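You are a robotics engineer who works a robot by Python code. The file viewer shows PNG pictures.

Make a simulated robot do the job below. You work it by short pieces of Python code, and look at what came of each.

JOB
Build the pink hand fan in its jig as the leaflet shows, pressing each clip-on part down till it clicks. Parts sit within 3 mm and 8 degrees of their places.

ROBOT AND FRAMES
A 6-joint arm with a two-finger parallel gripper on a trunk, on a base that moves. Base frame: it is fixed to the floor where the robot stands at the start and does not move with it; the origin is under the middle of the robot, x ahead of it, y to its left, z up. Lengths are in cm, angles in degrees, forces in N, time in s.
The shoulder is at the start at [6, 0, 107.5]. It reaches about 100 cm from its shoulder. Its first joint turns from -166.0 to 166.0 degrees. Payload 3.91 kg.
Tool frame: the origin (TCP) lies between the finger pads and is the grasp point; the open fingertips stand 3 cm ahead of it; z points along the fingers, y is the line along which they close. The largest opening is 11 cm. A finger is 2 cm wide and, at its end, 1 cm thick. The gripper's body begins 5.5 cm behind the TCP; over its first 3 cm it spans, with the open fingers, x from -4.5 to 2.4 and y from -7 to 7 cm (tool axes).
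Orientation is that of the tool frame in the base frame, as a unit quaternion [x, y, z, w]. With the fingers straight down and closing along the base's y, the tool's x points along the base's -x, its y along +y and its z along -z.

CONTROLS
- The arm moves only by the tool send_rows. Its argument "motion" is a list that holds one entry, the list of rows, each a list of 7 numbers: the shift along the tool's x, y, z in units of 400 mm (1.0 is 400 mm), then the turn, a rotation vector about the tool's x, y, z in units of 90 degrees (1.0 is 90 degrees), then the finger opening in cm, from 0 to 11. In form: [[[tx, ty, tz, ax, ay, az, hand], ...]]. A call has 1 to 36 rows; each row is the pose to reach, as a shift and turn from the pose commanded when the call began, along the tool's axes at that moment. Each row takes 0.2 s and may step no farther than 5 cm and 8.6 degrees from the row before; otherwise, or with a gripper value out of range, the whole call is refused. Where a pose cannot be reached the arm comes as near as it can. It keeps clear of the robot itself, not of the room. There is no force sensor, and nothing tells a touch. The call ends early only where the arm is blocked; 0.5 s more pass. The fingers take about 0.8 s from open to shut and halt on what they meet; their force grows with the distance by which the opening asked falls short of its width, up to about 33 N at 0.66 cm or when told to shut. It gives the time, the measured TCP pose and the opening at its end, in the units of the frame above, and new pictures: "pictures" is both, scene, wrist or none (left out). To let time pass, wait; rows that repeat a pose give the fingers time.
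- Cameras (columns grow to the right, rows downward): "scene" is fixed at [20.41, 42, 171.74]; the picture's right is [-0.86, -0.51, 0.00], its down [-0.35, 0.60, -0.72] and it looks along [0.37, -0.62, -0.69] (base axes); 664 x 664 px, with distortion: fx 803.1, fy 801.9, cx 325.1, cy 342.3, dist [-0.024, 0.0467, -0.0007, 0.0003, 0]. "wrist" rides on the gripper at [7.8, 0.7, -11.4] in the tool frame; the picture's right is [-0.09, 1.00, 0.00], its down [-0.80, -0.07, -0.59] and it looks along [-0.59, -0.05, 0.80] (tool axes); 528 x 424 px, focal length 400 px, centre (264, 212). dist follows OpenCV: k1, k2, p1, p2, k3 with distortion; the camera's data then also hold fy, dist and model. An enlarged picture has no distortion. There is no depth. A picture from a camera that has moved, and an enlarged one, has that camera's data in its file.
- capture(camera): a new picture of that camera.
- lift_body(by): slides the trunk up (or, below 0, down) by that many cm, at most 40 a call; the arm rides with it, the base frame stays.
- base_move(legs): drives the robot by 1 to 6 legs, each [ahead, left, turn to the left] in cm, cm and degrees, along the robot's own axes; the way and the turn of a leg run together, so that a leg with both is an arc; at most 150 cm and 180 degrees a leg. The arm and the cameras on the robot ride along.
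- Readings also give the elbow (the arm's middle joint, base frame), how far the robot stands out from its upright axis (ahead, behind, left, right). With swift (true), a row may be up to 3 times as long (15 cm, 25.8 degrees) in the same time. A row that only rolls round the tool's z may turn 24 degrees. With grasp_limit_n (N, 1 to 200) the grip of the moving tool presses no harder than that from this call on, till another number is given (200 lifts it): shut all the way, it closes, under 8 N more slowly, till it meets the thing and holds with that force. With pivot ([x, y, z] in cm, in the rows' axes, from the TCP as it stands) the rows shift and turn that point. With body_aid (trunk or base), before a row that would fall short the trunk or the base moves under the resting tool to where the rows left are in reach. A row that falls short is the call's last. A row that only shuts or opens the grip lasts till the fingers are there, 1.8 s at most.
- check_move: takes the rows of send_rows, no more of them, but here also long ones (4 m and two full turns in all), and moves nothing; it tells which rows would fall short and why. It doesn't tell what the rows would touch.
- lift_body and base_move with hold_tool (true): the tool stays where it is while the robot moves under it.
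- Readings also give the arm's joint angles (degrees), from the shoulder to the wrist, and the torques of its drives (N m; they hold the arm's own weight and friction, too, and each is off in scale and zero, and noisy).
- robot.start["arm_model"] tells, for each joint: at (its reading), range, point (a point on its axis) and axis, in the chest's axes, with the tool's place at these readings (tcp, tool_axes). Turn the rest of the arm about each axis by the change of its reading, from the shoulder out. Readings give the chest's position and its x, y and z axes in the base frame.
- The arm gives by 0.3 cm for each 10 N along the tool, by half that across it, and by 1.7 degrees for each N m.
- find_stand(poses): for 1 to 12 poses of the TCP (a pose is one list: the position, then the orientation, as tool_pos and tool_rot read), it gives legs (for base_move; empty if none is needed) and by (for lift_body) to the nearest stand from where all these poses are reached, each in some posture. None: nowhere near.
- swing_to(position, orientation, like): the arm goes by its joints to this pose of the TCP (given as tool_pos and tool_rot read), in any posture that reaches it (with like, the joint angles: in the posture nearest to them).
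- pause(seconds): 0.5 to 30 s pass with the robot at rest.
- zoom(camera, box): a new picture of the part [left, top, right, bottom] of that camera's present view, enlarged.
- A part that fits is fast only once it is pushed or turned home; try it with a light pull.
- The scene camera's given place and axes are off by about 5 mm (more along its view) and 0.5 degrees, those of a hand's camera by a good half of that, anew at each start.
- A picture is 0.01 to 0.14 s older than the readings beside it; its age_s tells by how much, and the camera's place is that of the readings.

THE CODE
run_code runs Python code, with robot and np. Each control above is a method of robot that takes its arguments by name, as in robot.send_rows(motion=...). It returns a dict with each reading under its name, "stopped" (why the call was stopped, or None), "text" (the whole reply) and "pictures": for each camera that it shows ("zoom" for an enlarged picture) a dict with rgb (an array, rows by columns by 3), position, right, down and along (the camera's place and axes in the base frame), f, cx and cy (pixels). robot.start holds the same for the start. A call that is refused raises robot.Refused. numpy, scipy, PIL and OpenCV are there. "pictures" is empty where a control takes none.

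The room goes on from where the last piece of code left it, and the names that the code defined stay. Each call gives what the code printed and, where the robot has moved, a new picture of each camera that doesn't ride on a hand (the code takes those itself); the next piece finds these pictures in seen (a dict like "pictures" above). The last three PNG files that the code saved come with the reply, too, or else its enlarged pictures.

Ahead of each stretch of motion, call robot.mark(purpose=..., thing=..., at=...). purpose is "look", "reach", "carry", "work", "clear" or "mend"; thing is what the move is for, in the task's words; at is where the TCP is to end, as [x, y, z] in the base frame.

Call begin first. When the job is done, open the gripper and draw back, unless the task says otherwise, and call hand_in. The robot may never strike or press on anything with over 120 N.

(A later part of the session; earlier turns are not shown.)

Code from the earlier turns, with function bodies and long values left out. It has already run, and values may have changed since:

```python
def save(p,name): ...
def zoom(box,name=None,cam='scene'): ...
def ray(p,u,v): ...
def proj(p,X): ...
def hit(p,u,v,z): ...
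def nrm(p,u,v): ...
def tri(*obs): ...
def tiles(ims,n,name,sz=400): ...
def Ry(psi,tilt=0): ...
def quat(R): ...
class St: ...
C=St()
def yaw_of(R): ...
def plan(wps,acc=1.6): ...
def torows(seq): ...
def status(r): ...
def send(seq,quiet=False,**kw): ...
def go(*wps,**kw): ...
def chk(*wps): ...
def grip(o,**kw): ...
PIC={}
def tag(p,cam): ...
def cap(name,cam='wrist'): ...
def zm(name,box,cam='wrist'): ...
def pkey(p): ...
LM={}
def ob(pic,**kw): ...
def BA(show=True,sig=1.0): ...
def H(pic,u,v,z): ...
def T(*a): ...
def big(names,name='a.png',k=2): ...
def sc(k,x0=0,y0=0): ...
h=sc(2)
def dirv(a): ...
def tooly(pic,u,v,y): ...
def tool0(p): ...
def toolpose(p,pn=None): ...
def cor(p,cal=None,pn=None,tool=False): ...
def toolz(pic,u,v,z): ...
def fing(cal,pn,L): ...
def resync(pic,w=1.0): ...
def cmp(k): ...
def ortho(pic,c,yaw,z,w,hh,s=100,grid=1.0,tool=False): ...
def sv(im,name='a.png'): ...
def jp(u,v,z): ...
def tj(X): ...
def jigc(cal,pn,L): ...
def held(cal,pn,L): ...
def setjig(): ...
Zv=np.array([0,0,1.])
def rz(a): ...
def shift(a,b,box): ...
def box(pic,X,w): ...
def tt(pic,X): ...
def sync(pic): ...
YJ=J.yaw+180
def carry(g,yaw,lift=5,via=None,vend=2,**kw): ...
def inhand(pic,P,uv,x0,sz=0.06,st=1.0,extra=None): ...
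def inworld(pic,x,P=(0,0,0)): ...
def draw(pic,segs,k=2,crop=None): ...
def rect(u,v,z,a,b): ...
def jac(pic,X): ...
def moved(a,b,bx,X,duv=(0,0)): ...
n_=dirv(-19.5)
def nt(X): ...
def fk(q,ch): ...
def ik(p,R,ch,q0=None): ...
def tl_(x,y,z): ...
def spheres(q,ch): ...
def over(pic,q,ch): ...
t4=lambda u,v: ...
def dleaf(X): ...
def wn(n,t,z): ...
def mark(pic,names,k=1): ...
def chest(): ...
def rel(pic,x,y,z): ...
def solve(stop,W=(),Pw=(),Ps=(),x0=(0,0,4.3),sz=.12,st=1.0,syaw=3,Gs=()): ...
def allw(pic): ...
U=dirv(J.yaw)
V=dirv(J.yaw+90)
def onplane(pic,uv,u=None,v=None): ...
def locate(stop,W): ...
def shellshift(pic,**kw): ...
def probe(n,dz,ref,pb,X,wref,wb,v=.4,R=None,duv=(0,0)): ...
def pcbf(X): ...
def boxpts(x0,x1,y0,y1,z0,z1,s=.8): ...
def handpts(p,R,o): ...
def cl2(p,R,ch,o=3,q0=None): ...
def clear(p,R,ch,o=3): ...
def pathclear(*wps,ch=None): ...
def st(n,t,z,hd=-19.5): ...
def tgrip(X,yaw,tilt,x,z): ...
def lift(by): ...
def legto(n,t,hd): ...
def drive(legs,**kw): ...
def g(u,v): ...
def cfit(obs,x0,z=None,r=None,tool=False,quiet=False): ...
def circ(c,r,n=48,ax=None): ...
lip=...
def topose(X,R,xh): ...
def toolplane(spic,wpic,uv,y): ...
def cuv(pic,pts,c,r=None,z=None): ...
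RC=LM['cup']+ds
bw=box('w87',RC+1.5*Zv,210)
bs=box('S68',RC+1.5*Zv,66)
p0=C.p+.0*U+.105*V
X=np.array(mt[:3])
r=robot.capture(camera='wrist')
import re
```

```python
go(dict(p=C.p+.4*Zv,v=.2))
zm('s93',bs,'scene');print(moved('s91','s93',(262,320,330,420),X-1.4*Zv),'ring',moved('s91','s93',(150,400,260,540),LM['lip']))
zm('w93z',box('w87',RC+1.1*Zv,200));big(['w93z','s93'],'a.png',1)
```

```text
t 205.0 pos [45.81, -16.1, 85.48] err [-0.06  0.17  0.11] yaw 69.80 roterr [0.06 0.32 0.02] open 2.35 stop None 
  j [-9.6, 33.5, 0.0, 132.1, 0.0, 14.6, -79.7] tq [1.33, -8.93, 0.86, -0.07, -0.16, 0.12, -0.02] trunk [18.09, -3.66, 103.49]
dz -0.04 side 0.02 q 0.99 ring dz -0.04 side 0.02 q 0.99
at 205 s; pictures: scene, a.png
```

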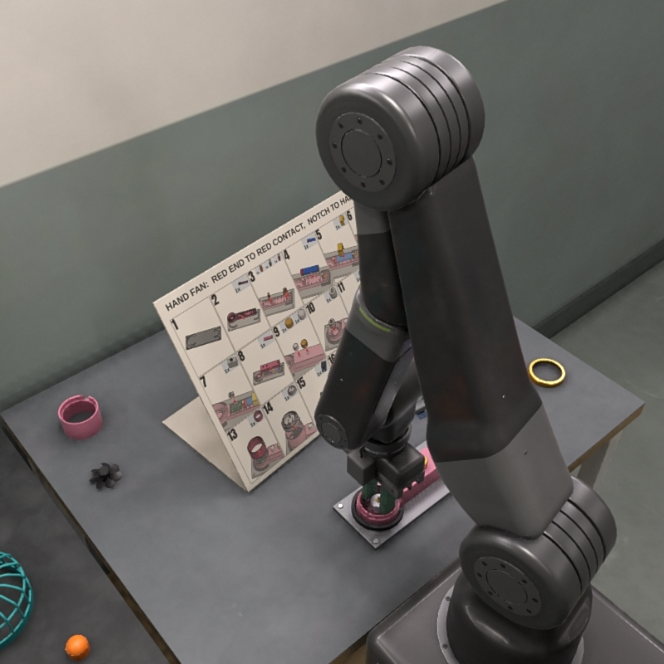

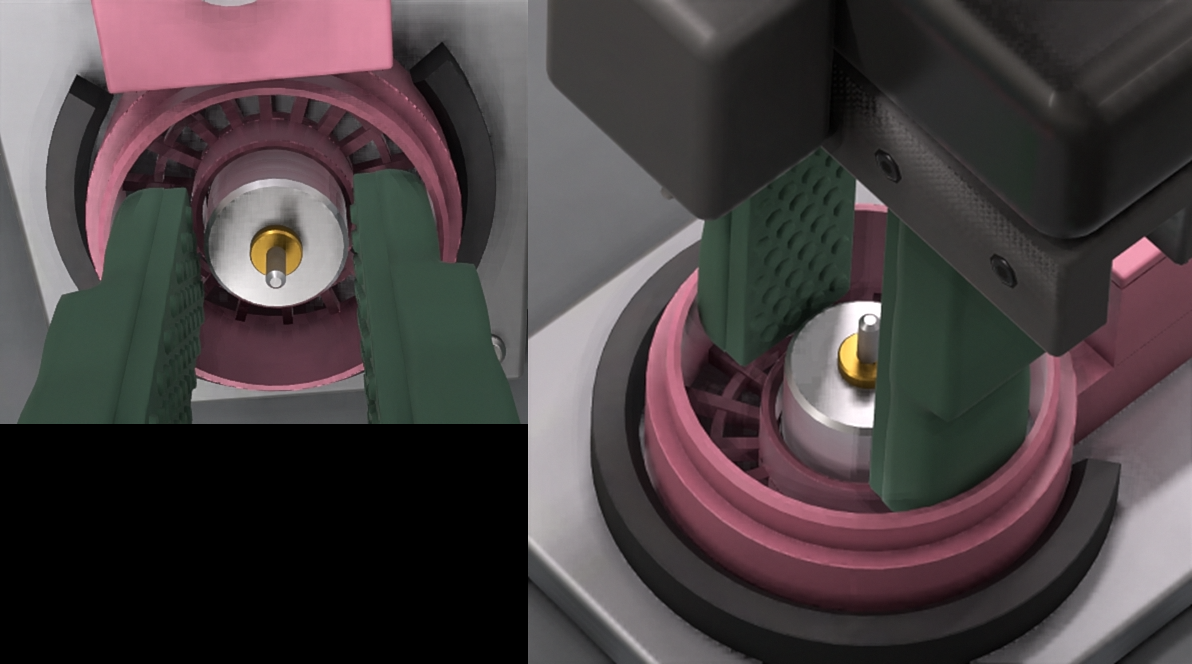

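```python
tl=cfit([('w71t',[(126,222),(375,262),(242,137),(278,345),(160,295),(330,170)]),('w18t',[(218,225),(344,205),(290,155),(272,273)])],[89.9,-30.6,81.4,1.45])
tb=cfit([('w71t',[(250,93),(320,112),(375,162),(397,222),(200,103)]),('w18t',[(280,136),(240,149),(213,185),(320,150)])],[89.9,-30.6,79.9,1.45],r=tl[3])
go(dict(p=C.p+2.5*Zv,v=2),quiet=True)
gt,Rt=tgrip([89.9,-30.6,81.3],-19.5,3,-.45,2.66)
robot.mark(purpose='reach',thing='teal cap',at=[float(x) for x in gt])
lift(9)
zm('s94',bs,'scene');cap('w94');zm('w94a',box('w94',RC+Zv,130))
wps=[dict(p=wn(66,.5,112.5),R=Ry(10,1),r=8),dict(p=wn(91.5,1,113),R=Rt,r=7,o=4.3),dict(p=gt+3.5*Zv-.5*n_,v=3.5)]
pathclear(*wps);print(clear(gt,Rt,chest()))
big(['w94a','s94'],'a.png',1)
```

```text
circle [ 89.859 -30.582  81.429   1.434] [-8.42 46.33 81.43] res [0.02, -0.06, -0.02, -0.01, 0.06, 0.04, -0.01, -0.01, 0.06, -0.04]
circle [ 89.894 -30.603  80.329   1.434] [-8.41 46.37 80.33] res [-0.0, -0.04, -0.08, -0.06, 0.02, 0.06, 0.07, 0.02, 0.04]
t 207.6 pos [45.86, -16.12, 96.93] err [-0.01  0.15  0.15] yaw 69.80 roterr [-0.1   0.35  0.02] open 2.35 stop None 
  j [-9.8, 27.6, 0.0, 131.6, 0.0, 21.1, -79.6] tq [0.51, -7.8, 0.16, -1.24, -0.32, 0.02, -0.04] trunk [18.1, -3.75, 112.4]
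rows 23 ikerr 0.00 arm 4.5@22 hand 3.3@19 wall 1.1 qmin [-10.  21.  47.  -0.  22. -78.] qmax [ -4.  72. 131.   0.  76.   5.]
err 0.0 j3 45 j5 56 j6 5 arm 2.1 hand 7.4 wall 0.6
at 208 s; pictures: scene, a.png
```

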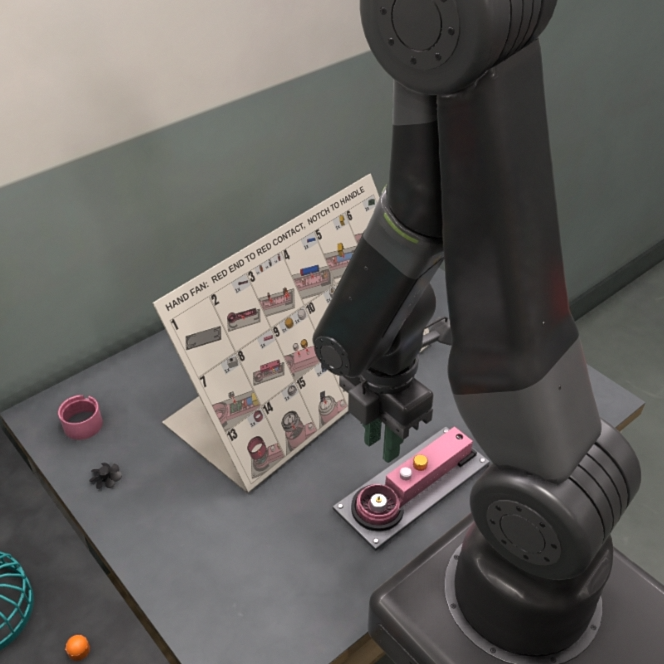

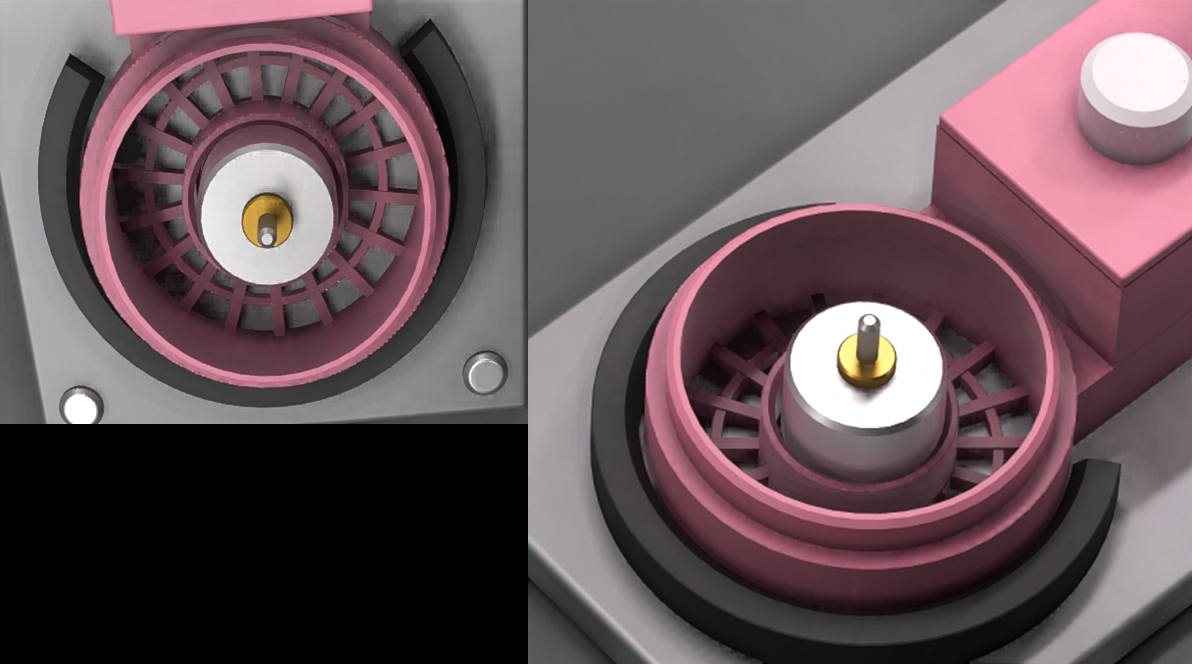

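```python
locate('w94',[('w94a','jB',(81,409)),('w94a','jA',(485,375))])
LM['tip']=np.array(T('w94a',(267,239),'s94',(342,320))[0]);print('shaft tip',tj(LM['tip']))
mt=cfit([('w94a',[(202,218),(333,216),(267,151),(268,284)]),('s94',[(262,362),(414,366),(338,301),(338,427)])],[*RC[:2],82.7,1.03])
lp=cfit([('s94',[(153,358),(518,362),(336,210),(338,514)]),('w94a',[(106,215),(422,207),(262,51),(266,375)])],lip)
go(*wps)
cap('w95');zm('w95a',box('w95',[89.9,-30.6,80.7],120));zm('w95h',box('w95',[82.8,-41.8,81],160))
big(['w95','w95a','w95h'],'a.png',1)
```

```text
pose corr [-0.05  0.04 -0.    0.02  0.03  0.04] res [0.2, 0.4, 0.0, -0.3]
shaft tip [-6.76 -0.09 83.78]
circle [ 45.693 -16.188  82.792   1.01 ] [-6.77 -0.09 82.79] res [-0.0, -0.01, -0.01, -0.01, 0.0, 0.01, 0.01, 0.01]
circle [ 45.741 -16.184  82.861   2.437] [-6.790e+00 -4.000e-02  8.286e+01] res [-0.0, 0.02, 0.01, 0.02, -0.01, -0.03, -0.01, -0.0]
t 212.7 pos [88.71, -30.25, 87.58] err [-0.16 -0.01  0.15] yaw -19.23 roterr [-0.09 -0.12  0.27] open 4.25 stop None 
  j [-4.4, 71.7, 0.0, 48.4, -0.4, 56.6, 4.4] tq [-0.17, -20.54, 0.54, -4.74, -0.64, 0.03, -0.1] trunk [18.23, -3.84, 112.34]
at 213 s; pictures: scene, a.png
```

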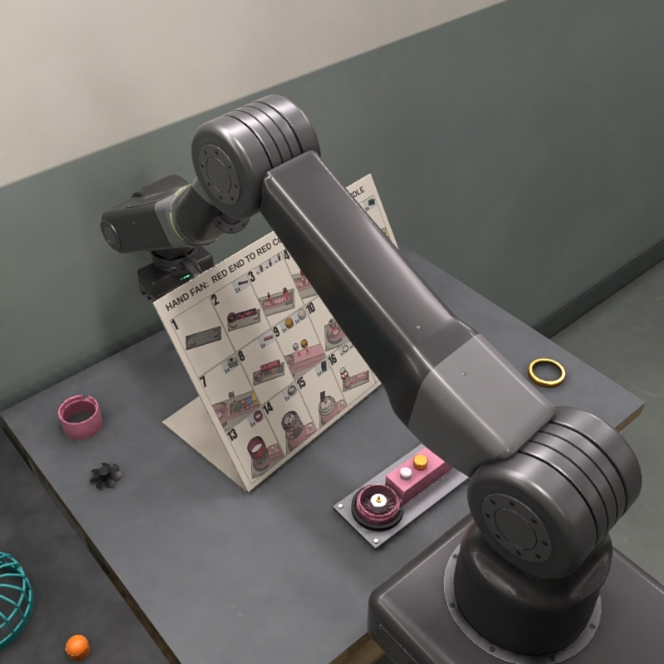

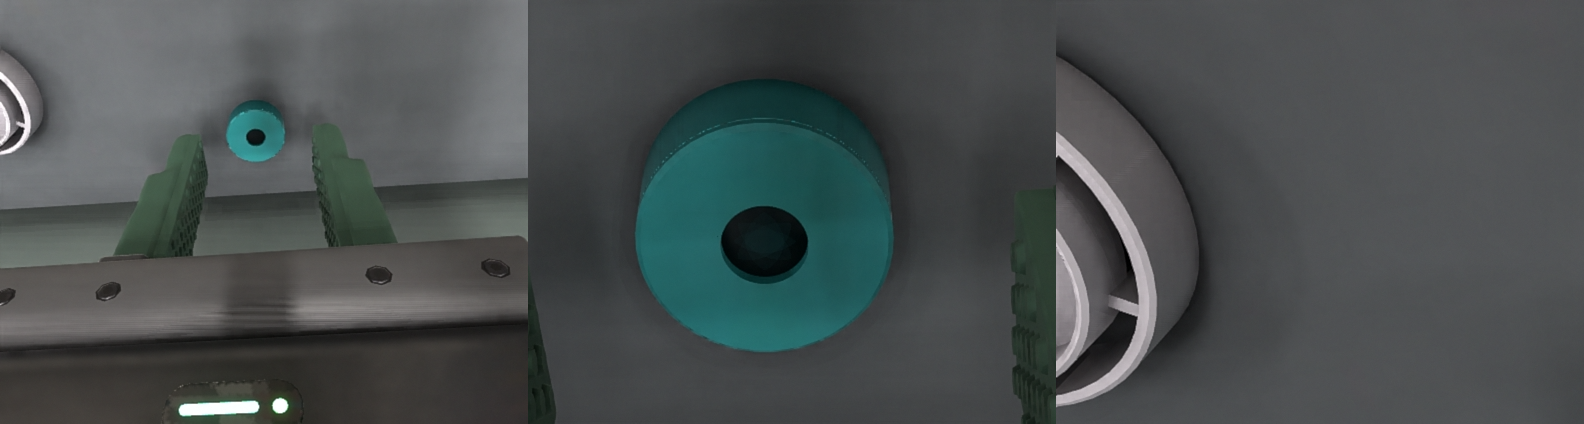

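```python
print(T('w95a',(236.5,244.5),'w71t',(251,248)),T('w95a',(236.5,244.5),'w18t',(282,215)),T('w95a',(236.5,244.5),'w18t',(282,215),'w71t',(251,248)))
for zt in (81.1,81.3,81.5):
    a=cfit([('w95a',[(108,238),(365,235),(236,123),(238,352)])],[89.9,-30.6,zt,1.45],z=zt-.04,quiet=True)
    zs=np.arange(79.5,80.8,.02);e=[abs(np.linalg.norm(hit(cor('w95a'),236,79,z)[:2]-a[:2])-a[3]) for z in zs];print(zt,np.round(a,2),'bottom',zs[np.argmin(e)].round(2),tt('w95',H('w95a',236.5,244.5,zt)))
print('rear table edge',[nt(H('w95',*p,80.0)) for p in [(2,209),(300,191),(525,179)]],[nt(H('w71',*p,80.05)) for p in [(2,209),(270,189),(525,172)]])
print(toolpose('w95')[0],toolpose('w71')[0])
```

```text
(array([ 90.05, -31.02,  80.87]), [0.02, 0.02]) (array([ 89.96, -30.92,  80.9 ]), [0.09, 0.09]) (array([ 89.96, -30.9 ,  80.99]), [0.07, 0.12, 0.07])
81.1 [ 89.92 -30.95  81.06   1.44] bottom 79.96 [-1.127 -0.255  6.561]
81.3 [ 89.82 -30.9   81.26   1.42] bottom 80.16 [-1.027 -0.241  6.355]
81.5 [ 89.72 -30.85  81.46   1.41] bottom 80.38 [-0.927 -0.227  6.149]
rear table edge [array([ 99.2, -14.8,  80. ]), array([99.4,  3. , 80. ]), array([99.6, 15.7, 80. ])] [array([99.4, -6.8, 80. ]), array([99.5,  8.9, 80. ]), array([99.7, 23.1, 80. ])]
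[ 88.61107498 -30.21311457  87.59027001] [ 91.56348858 -23.11023454  87.29114179]
at 213 s; pictures: none, as the robot has not moved
```

```python
tp,tR=toolpose('w95');xh=tt('w95',H('w95a',236.5,244.5,81.2));d=tR@(xh-np.array([-.45,0,2.62]));print(xh,d)
gt=C.p+d;print(clear(gt,C.R,chest()))
go(dict(p=gt+1.6*Zv,r=1,v=1.6),dict(p=gt,v=.9),quiet=True)
grip(2.0)
cap('w96');zm('w96a',box('w96',[89.9,-30.9,80.9],150))
big(['w96a'],'a.png',2)
```

```text
[-1.078 -0.253  6.458] [ 0.70211158 -0.51891462 -3.79821063]
err 0.0 j3 44 j5 56 j6 4 arm 2.0 hand 7.9 wall 0.2
t 215.2 pos [89.44, -30.63, 83.87] err [-0.14  0.13  0.24] yaw -19.36 roterr [-0.07 -0.01  0.14] open 2.85 stop None 
  j [-4.2, 76.4, 0.0, 45.0, -0.4, 55.4, 4.2] tq [0.84, -21.87, -0.03, -4.98, -0.69, -0.02, -0.04] trunk [18.24, -3.85, 112.34]
at 215 s; pictures: scene, a.png
```

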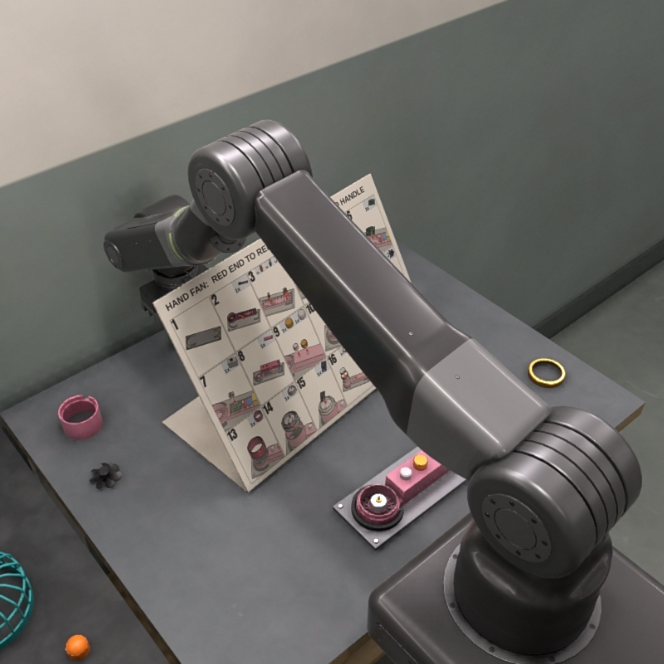

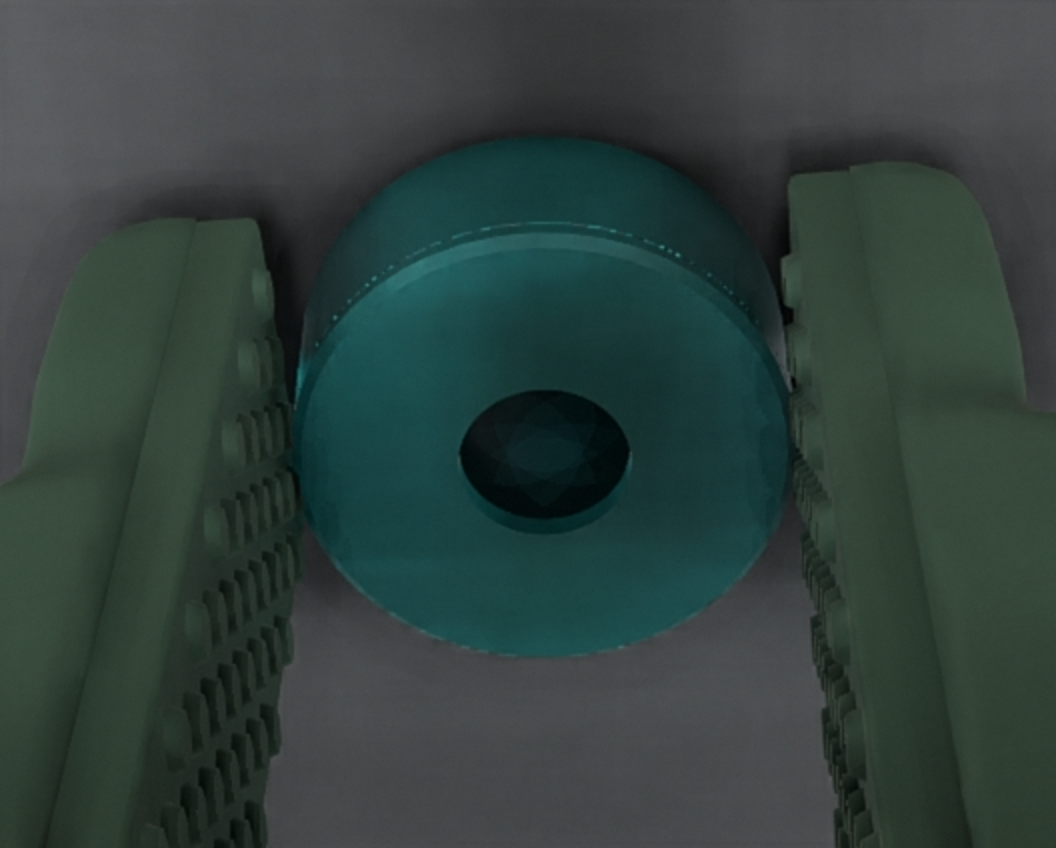

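```python
for z in (2.4,2.6,2.8): print(z,toolz('w96a',*h(545,461),z),np.linalg.norm(toolz('w96a',*h(294,445),z+.05)-toolz('w96a',*h(791,440),z+.05)))
th=toolz('w96a',*h(545,461),2.62);Rj=Ry(YJ,3);HT=1.15
RC=np.r_[LM['tip'][:2],81.73]
pk=topose([*RC[:2],82.79+.4+HT],Rj,th);print(tj(pk))
robot.mark(purpose='carry',thing='teal cap',at=[float(x) for x in pk-1*Zv])
wps=[dict(p=C.p+4*Zv-.5*n_,r=2,v=3),dict(p=wn(91.5,1,113.8),r=7),dict(p=wn(66,.5,113.5),R=Ry(15,3),r=8),dict(p=pk+9*Zv,R=Rj)]
pathclear(*wps);go(*wps);lift(-9)
cap('w97');zm('w97a',bw);zm('s97',bs,'scene')
big(['w97a','s97'],'a.png',2)
```

```text
2.4 [-0.402  0.025  2.4  ] 2.801583837760348
2.6 [-0.518  0.012  2.6  ] 2.8426934410871674
2.8 [-0.634 -0.     2.8  ] 2.882805751347114
[-6.100e+00 -8.000e-02  8.693e+01]
rows 22 ikerr 0.00 arm 2.6@0 hand 3.5@3 wall 0.4 qmin [ -6.  19.  45.  -0.  20. -92.] qmax [ -4.  76. 131.   9.  77.   5.]
t 220.6 pos [45.42, -16.45, 95.99] err [-0.05  0.37  0.06] yaw 69.80 roterr [0.13 0.02 0.02] open 2.85 stop None 
  j [-5.6, 29.4, 0.0, 130.4, 8.9, 20.1, -92.1] tq [0.85, -7.87, -0.03, -0.4, -0.17, -0.04, -0.05] trunk [18.01, -3.72, 112.38]
t 222.2 pos [45.47, -16.67, 86.94] err [ 0.    0.15 -0.22] yaw 69.80 roterr [0.13 0.02 0.02] open 2.85 stop None 
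  j [-5.6, 29.4, 0.0, 130.4, 8.9, 20.2, -92.1] tq [-0.19, -7.78, 0.11, -0.58, -0.24, -0.03, -0.11] trunk [17.92, -3.71, 103.61]
at 222 s; pictures: scene
```

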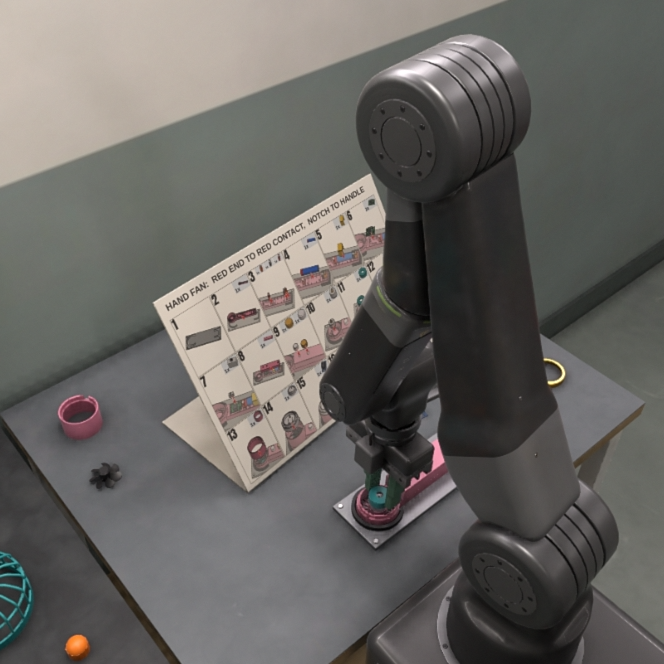

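View /workdir/runs/start0/a.png

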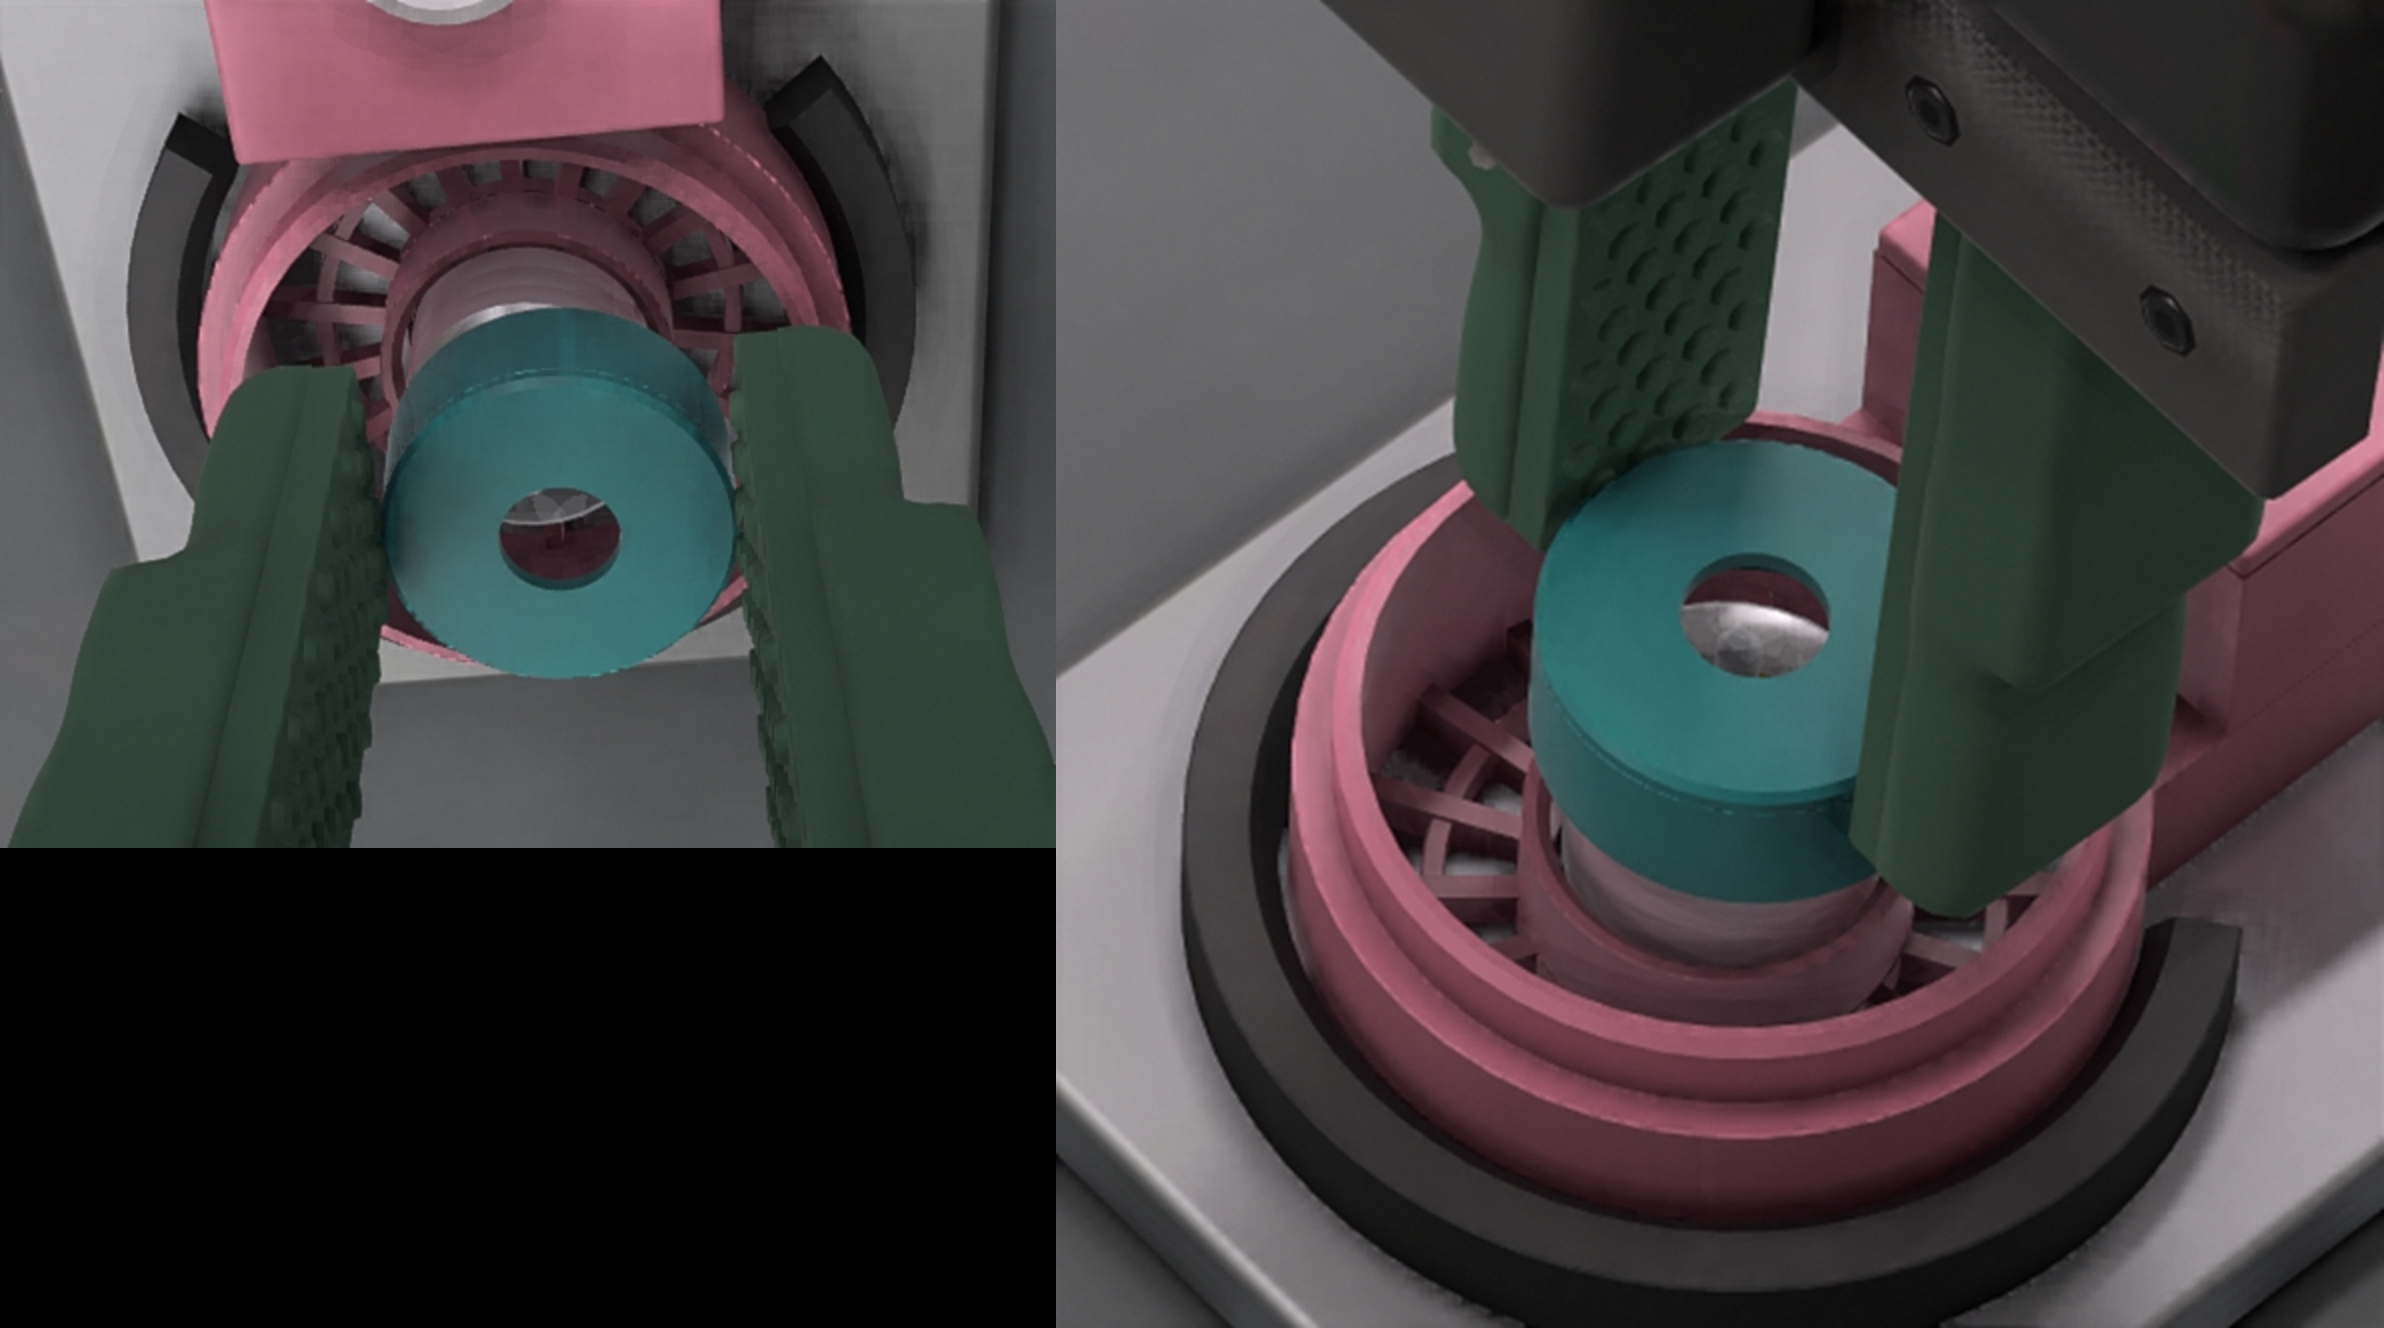

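```python
for nm,a,b in [('cvF2',(116,35),(413,121)),('cvN2',(372,11),(593,276))]:
    Xx,e=T('w94a',a,'s94',b);LM[nm]=np.array(Xx,float);print(nm,tj(Xx),e)
LM['lip2']=np.array(lp[:3])
locate('w97',[('w97a','cvF2',h(240,162)),('w97a','cvN2',h(722,120))])
Xt,e=T('w97a',h(560,539),'s97',g(1756,616));print('top',tj(Xt),e,tt('w97',Xt))
ttp=cfit([('w97a',[h(*p) for p in [(385,528),(736,523),(560,376),(562,679)]]),('s97',[g(*p) for p in [(1536,615),(1756,806),(1620,760),(1750,440)]])],[*RC[:2],84.3,1.44])
tbm=cfit([('w97a',[h(*p) for p in [(558,307),(480,323),(640,323),(425,365),(695,368)]]),('s97',[g(*p) for p in [(1532,720),(1570,820),(1660,886),(1760,903),(1840,890)]])],[*RC[:2],83.2,1.44],r=1.44)
print('motor',tj(mt[:3]),'tip',tj(LM['tip']),'lip',tj(lp[:3]))
tp,tR=toolpose('w97');print('tips z',[(tp+tR@np.array([x,0,3.08]))[2].round(2) for x in (-1,0,1)])
```

```text
cvF2 [-3.8   1.72 83.77] [0.03, 0.03]
cvN2 [-3.79 -1.81 83.92] [0.0, 0.0]
pose corr [-0.04  0.04  0.02  0.01  0.02 -0.05] res [-0.1, -1.1, 0.3, 1.2]
top [-6.88 -0.35 84.42] [0.0, 0.0] [-0.494  0.015  2.552]
circle [ 45.5   -15.98   84.366   1.44 ] [-6.9  -0.34 84.37] res [-0.04, -0.03, 0.0, -0.0, 0.0, 0.02, 0.0, 0.03]
circle [ 45.498 -15.982  83.236   1.44 ] [-6.89 -0.34 83.24] res [-0.0, 0.01, 0.01, -0.01, -0.02, -0.01, -0.0, 0.01, -0.01, 0.0]
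motor [-6.77 -0.09 82.79] tip [-6.76 -0.09 83.78] lip [-6.790e+00 -4.000e-02  8.286e+01]
tips z [np.float64(83.92), np.float64(83.87), np.float64(83.81)]
at 222 s; pictures: none, as the robot has not moved
```

```python
p0=C.p+.12*U+.27*V;X=np.array(Xt)
go(dict(p=p0-.2*Zv,v=.5,r=.1),dict(p=p0-.92*Zv,v=.35))
zm('s98',bs,'scene');zm('w98',bw);print(shift('w97a','w98',(230,160,330,260)))
locate('w98',[('w98','cvF2',(110,95)),('w98','cvN2',(380,70))]) if 0 else None
big(['w98','s98'],'a.png',1)
```

```text
t 223.2 pos [45.62, -16.94, 86.0] err [-0.06  0.08 -0.24] yaw 69.70 roterr [ 0.13  0.02 -0.07] open 2.85 stop None 
  j [-5.0, 31.7, 0.0, 130.0, 9.9, 18.3, -93.6] tq [0.7, -8.47, 0.16, 0.03, -0.33, 0.04, 0.02] trunk [17.92, -3.72, 103.61]
[-15.07  -8.74   0.63]
at 223 s; pictures: scene, a.png
```

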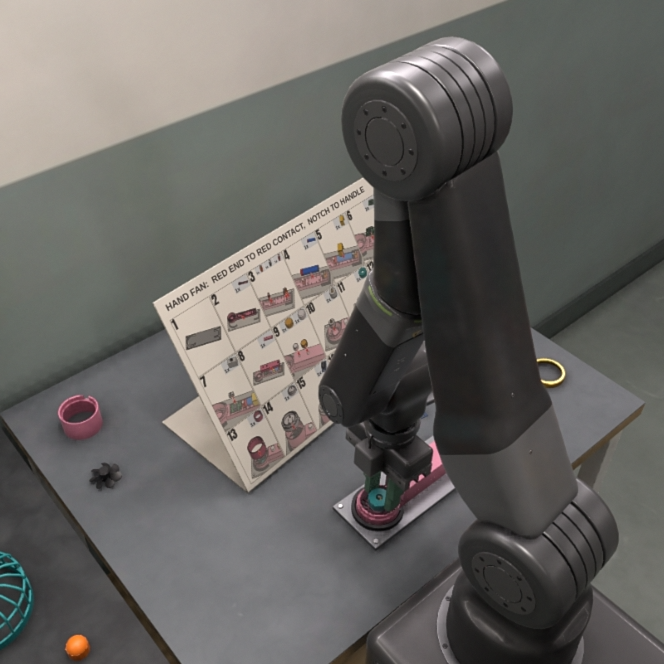

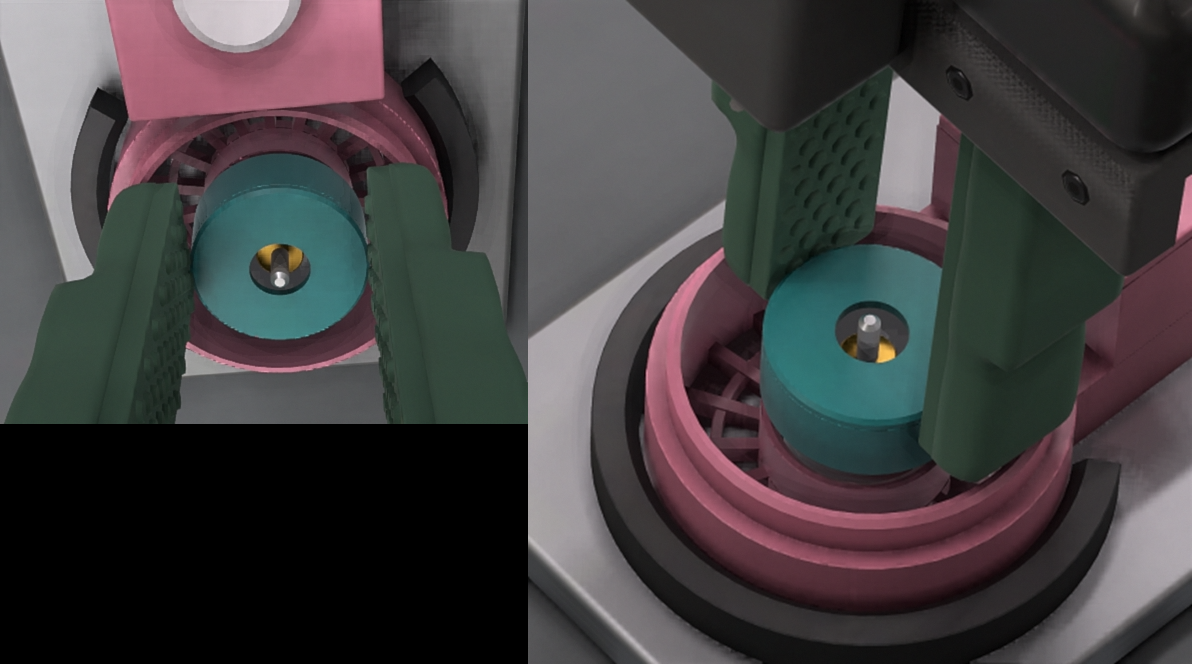

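```python
locate('w98',[('w98','cvF2',(128,118)),('w98','cvN2',(383,97))])
Xt,e=T('w98',(280,269),'s98',(344,332));print(tj(Xt),e)
robot.mark(purpose='work',thing='teal cap',at=[float(x) for x in jp(-6.77,-.07,86.0)])
grip(3.4,quiet=True)
zm('s99',bs,'scene');zm('w99',bw)
tp,tR=toolpose('w98');print(tj(tp))
big(['w99','s99'],'a.png',1)
```

```text
pose corr [-0.06  0.07 -0.03  0.01  0.03 -0.05] res [0.6, -1.0, -0.3, 1.0]
[-6.71 -0.11 83.48] [0.0, 0.0]
[-6.11 -0.1  85.96]
at 224 s; pictures: scene, a.png
```

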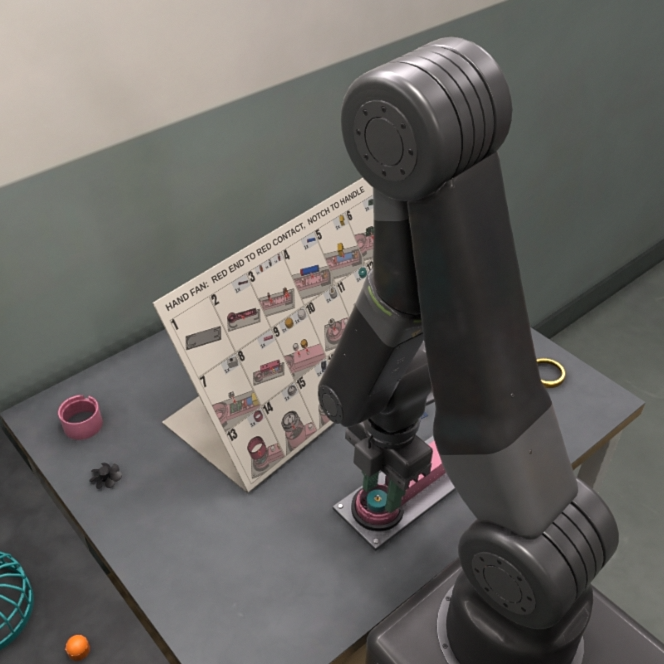

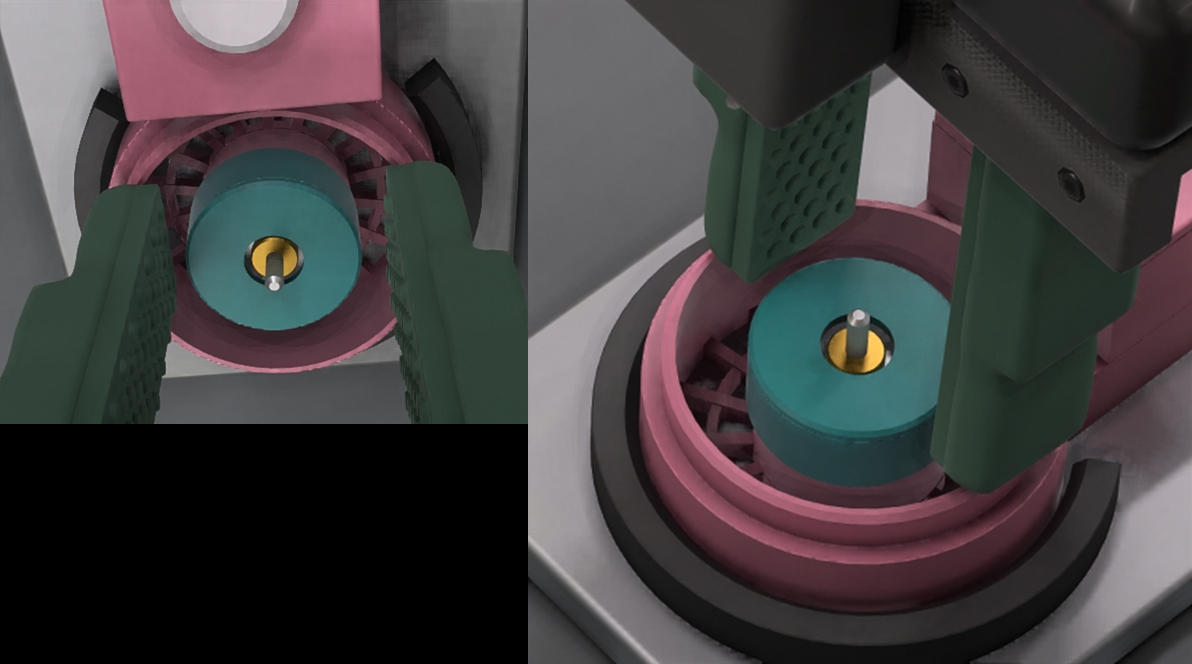

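```python
LM['kF']=np.array(T('w94a',(71,55),'w87a',h(188,92))[0]) if 0 else None
Xt,e=T('w99',(274,260.5),'s99',(329,345));print('top',tj(Xt),e)
Xs,e=T('w99',(274.5,286),'s99',(331,315));print('tip',tj(Xs),e)
print(pkey(PIC['w99'])==pkey(PIC['w98']))
d1=shellshift('s99',cvF2=(407,114)) 
lp2=cfit([('s99',[(147,355),(325,508),(335,207),(200,460)])],lp,z=lp[2],r=lp[3])
locate('w99',[('w99',LM['cvF2']+np.r_[lp2[:2]-lp[:2],0]*.85,(125,121)),('w99',LM['cvN2']+np.r_[lp2[:2]-lp[:2],0]*.85,(381,98))])
Xt,e=T('w99',(274,260.5),'s99',(329,345));print('top',tj(Xt),e)
Xs,e=T('w99',(274.5,286),'s99',(331,315));print('tip',tj(Xs),e)
print(tj(toolpose('w99')[0]))
```

```text
top [-6.78  0.1  83.03] [0.02, 0.02]
tip [-6.8   0.1  83.74] [0.02, 0.02]
False
shell shift [0.025 0.105] [[0.09, -0.06]]
circle [ 45.843 -16.203  82.861   2.437] [-6.810e+00  6.000e-02  8.286e+01] res [-0.0, -0.0, 0.0, 0.01]
pose corr [-0.06  0.08 -0.05  0.02  0.03 -0.06] res [0.9, -1.6, -0.5, 1.6]
top [-6.800e+00  6.000e-02  8.307e+01] [0.01, 0.01]
tip [-6.810e+00  4.000e-02  8.378e+01] [0.01, 0.01]
[-6.110e+00 -4.000e-02  8.593e+01]
at 224 s; pictures: none, as the robot has not moved
```

```python
tp,tR=toolpose('w99');p0=C.p+jp(-6.80,.06,86.15)-tp
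go(dict(p=C.p+.6*Zv,v=.8,r=.3),dict(p=p0+.5*Zv,yaw=YJ,v=.8),quiet=True)
grip(1.15,quiet=True)
zm('s100',bs,'scene');zm('w100',bw)
go(dict(p=p0-.85*Zv,v=.4))
zm('s101',bs,'scene');zm('w101',bw)
pb=(215,370,290,470)
print(moved('s100','s101',pb,np.array(Xt)),'ring',moved('s100','s101',(150,470,260,560),LM['lip']))
big(['w100','s100'],'a.png',1);big(['w101','s101'],'b.png',1)
```

```text
t 227.3 pos [45.77, -16.15, 86.15] err [-0.25  0.26  0.54] yaw 69.73 roterr [-0.16  0.03 -0.05] open 1.13 stop None 
  j [-9.7, 32.1, 0.0, 132.0, -0.3, 15.9, -79.2] tq [-0.04, -4.06, 0.51, 1.17, 0.07, -0.19, -0.02] trunk [17.91, -3.76, 103.51]
dz -0.03 side -0.00 q 0.87 ring dz -0.01 side 0.00 q 1.00
at 227 s; pictures: scene, a.png, b.png
```

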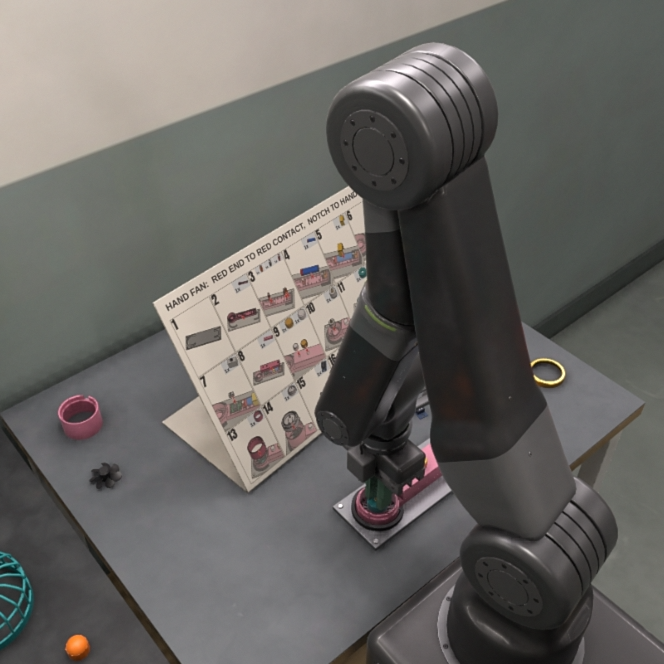

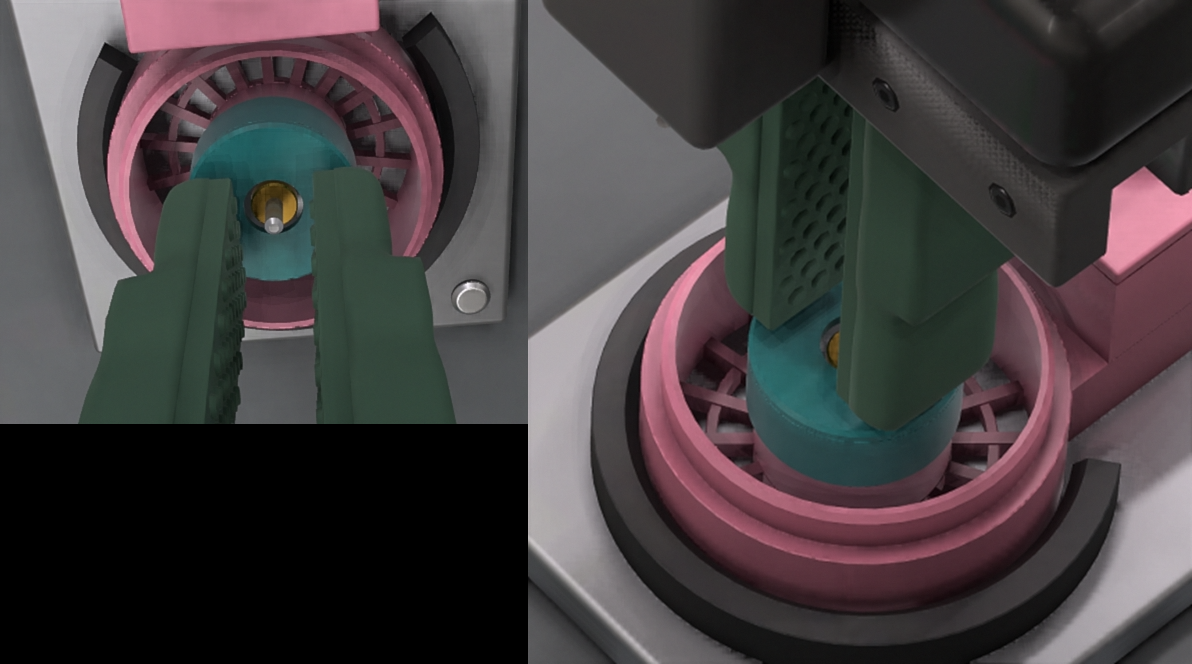

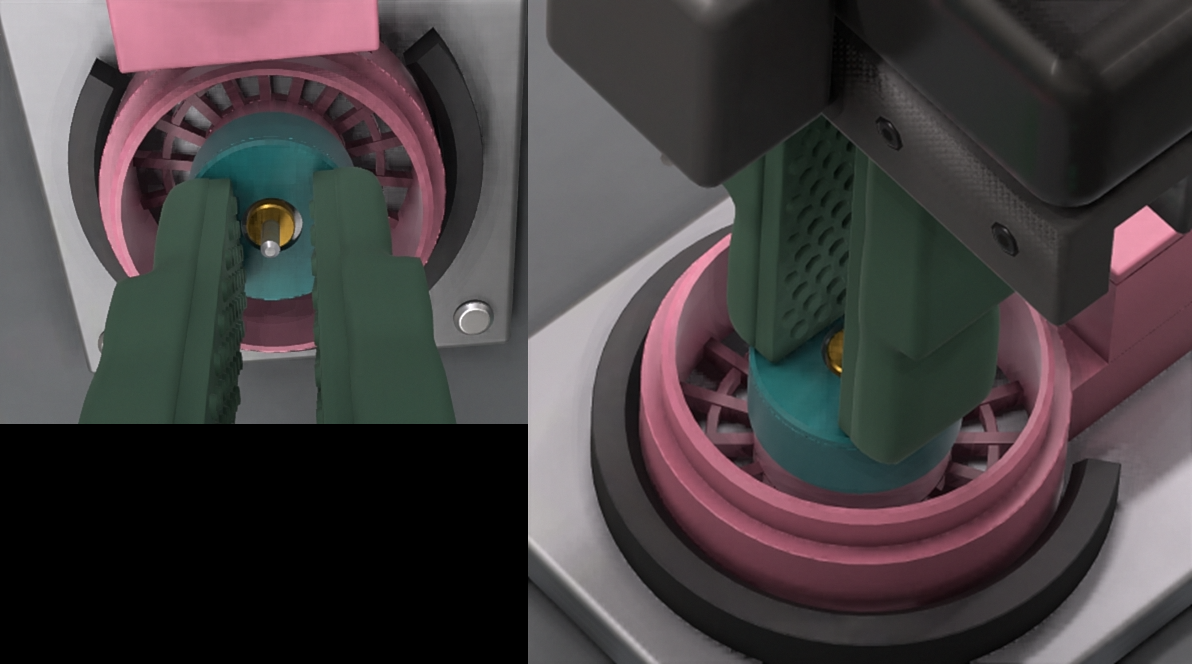

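```python
go(dict(p=p0-1.2*Zv,v=.3))
zm('s102',bs,'scene')
robot.mark(purpose='clear',thing='teal cap',at=[float(x) for x in p0+2*Zv])
go(dict(p=p0+2.2*Zv,v=2,o=2.6))
zm('s103',bs,'scene');zm('w103',bw)
def edgey(n,x0,x1,y0,y1):
    im=PIC[n]['rgb'][y0:y1,x0:x1].astype(float);t=(im[...,1]-im[...,0]).mean(1);t=(t-t[-3:].mean())/(t[:3].mean()-t[-3:].mean());return round(y0+np.clip(t,0,1).sum(),1)
print({n:edgey(n,310,335,472,502) for n in ('s99','s100','s101','s102','s103')},np.round(jac('s99',np.array(Xt)),1))
big(['w103','s103'],'a.png',1)
```

```text
t 228.0 pos [45.76, -16.15, 86.14] err [-0.26  0.26  0.88] yaw 69.64 roterr [-0.09 -0.07 -0.14] open 1.13 stop None 
  j [-9.7, 32.1, 0.0, 132.0, -0.3, 15.9, -79.2] tq [-0.21, -1.6, 0.41, 1.74, 0.33, -0.18, 0.03] trunk [17.88, -3.75, 103.49]
t 228.9 pos [45.79, -16.21, 88.3] err [-0.23  0.2  -0.36] yaw 69.64 roterr [-0.09 -0.07 -0.14] open 2.64 stop None 
  j [-9.5, 26.6, 0.0, 131.6, -0.3, 21.8, -79.4] tq [0.69, -7.45, 0.38, -1.19, -0.34, -0.04, 0.01] trunk [18.07, -3.7, 103.42]
{'s99': np.float64(486.2), 's100': np.float64(486.1), 's101': np.float64(492.9), 's102': np.float64(492.8), 's103': np.float64(492.7)} [[ 54.9 -39.9]
 [-50.7 -47.3]
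 [  3.1 -44.2]]
at 229 s; pictures: scene, a.png
```

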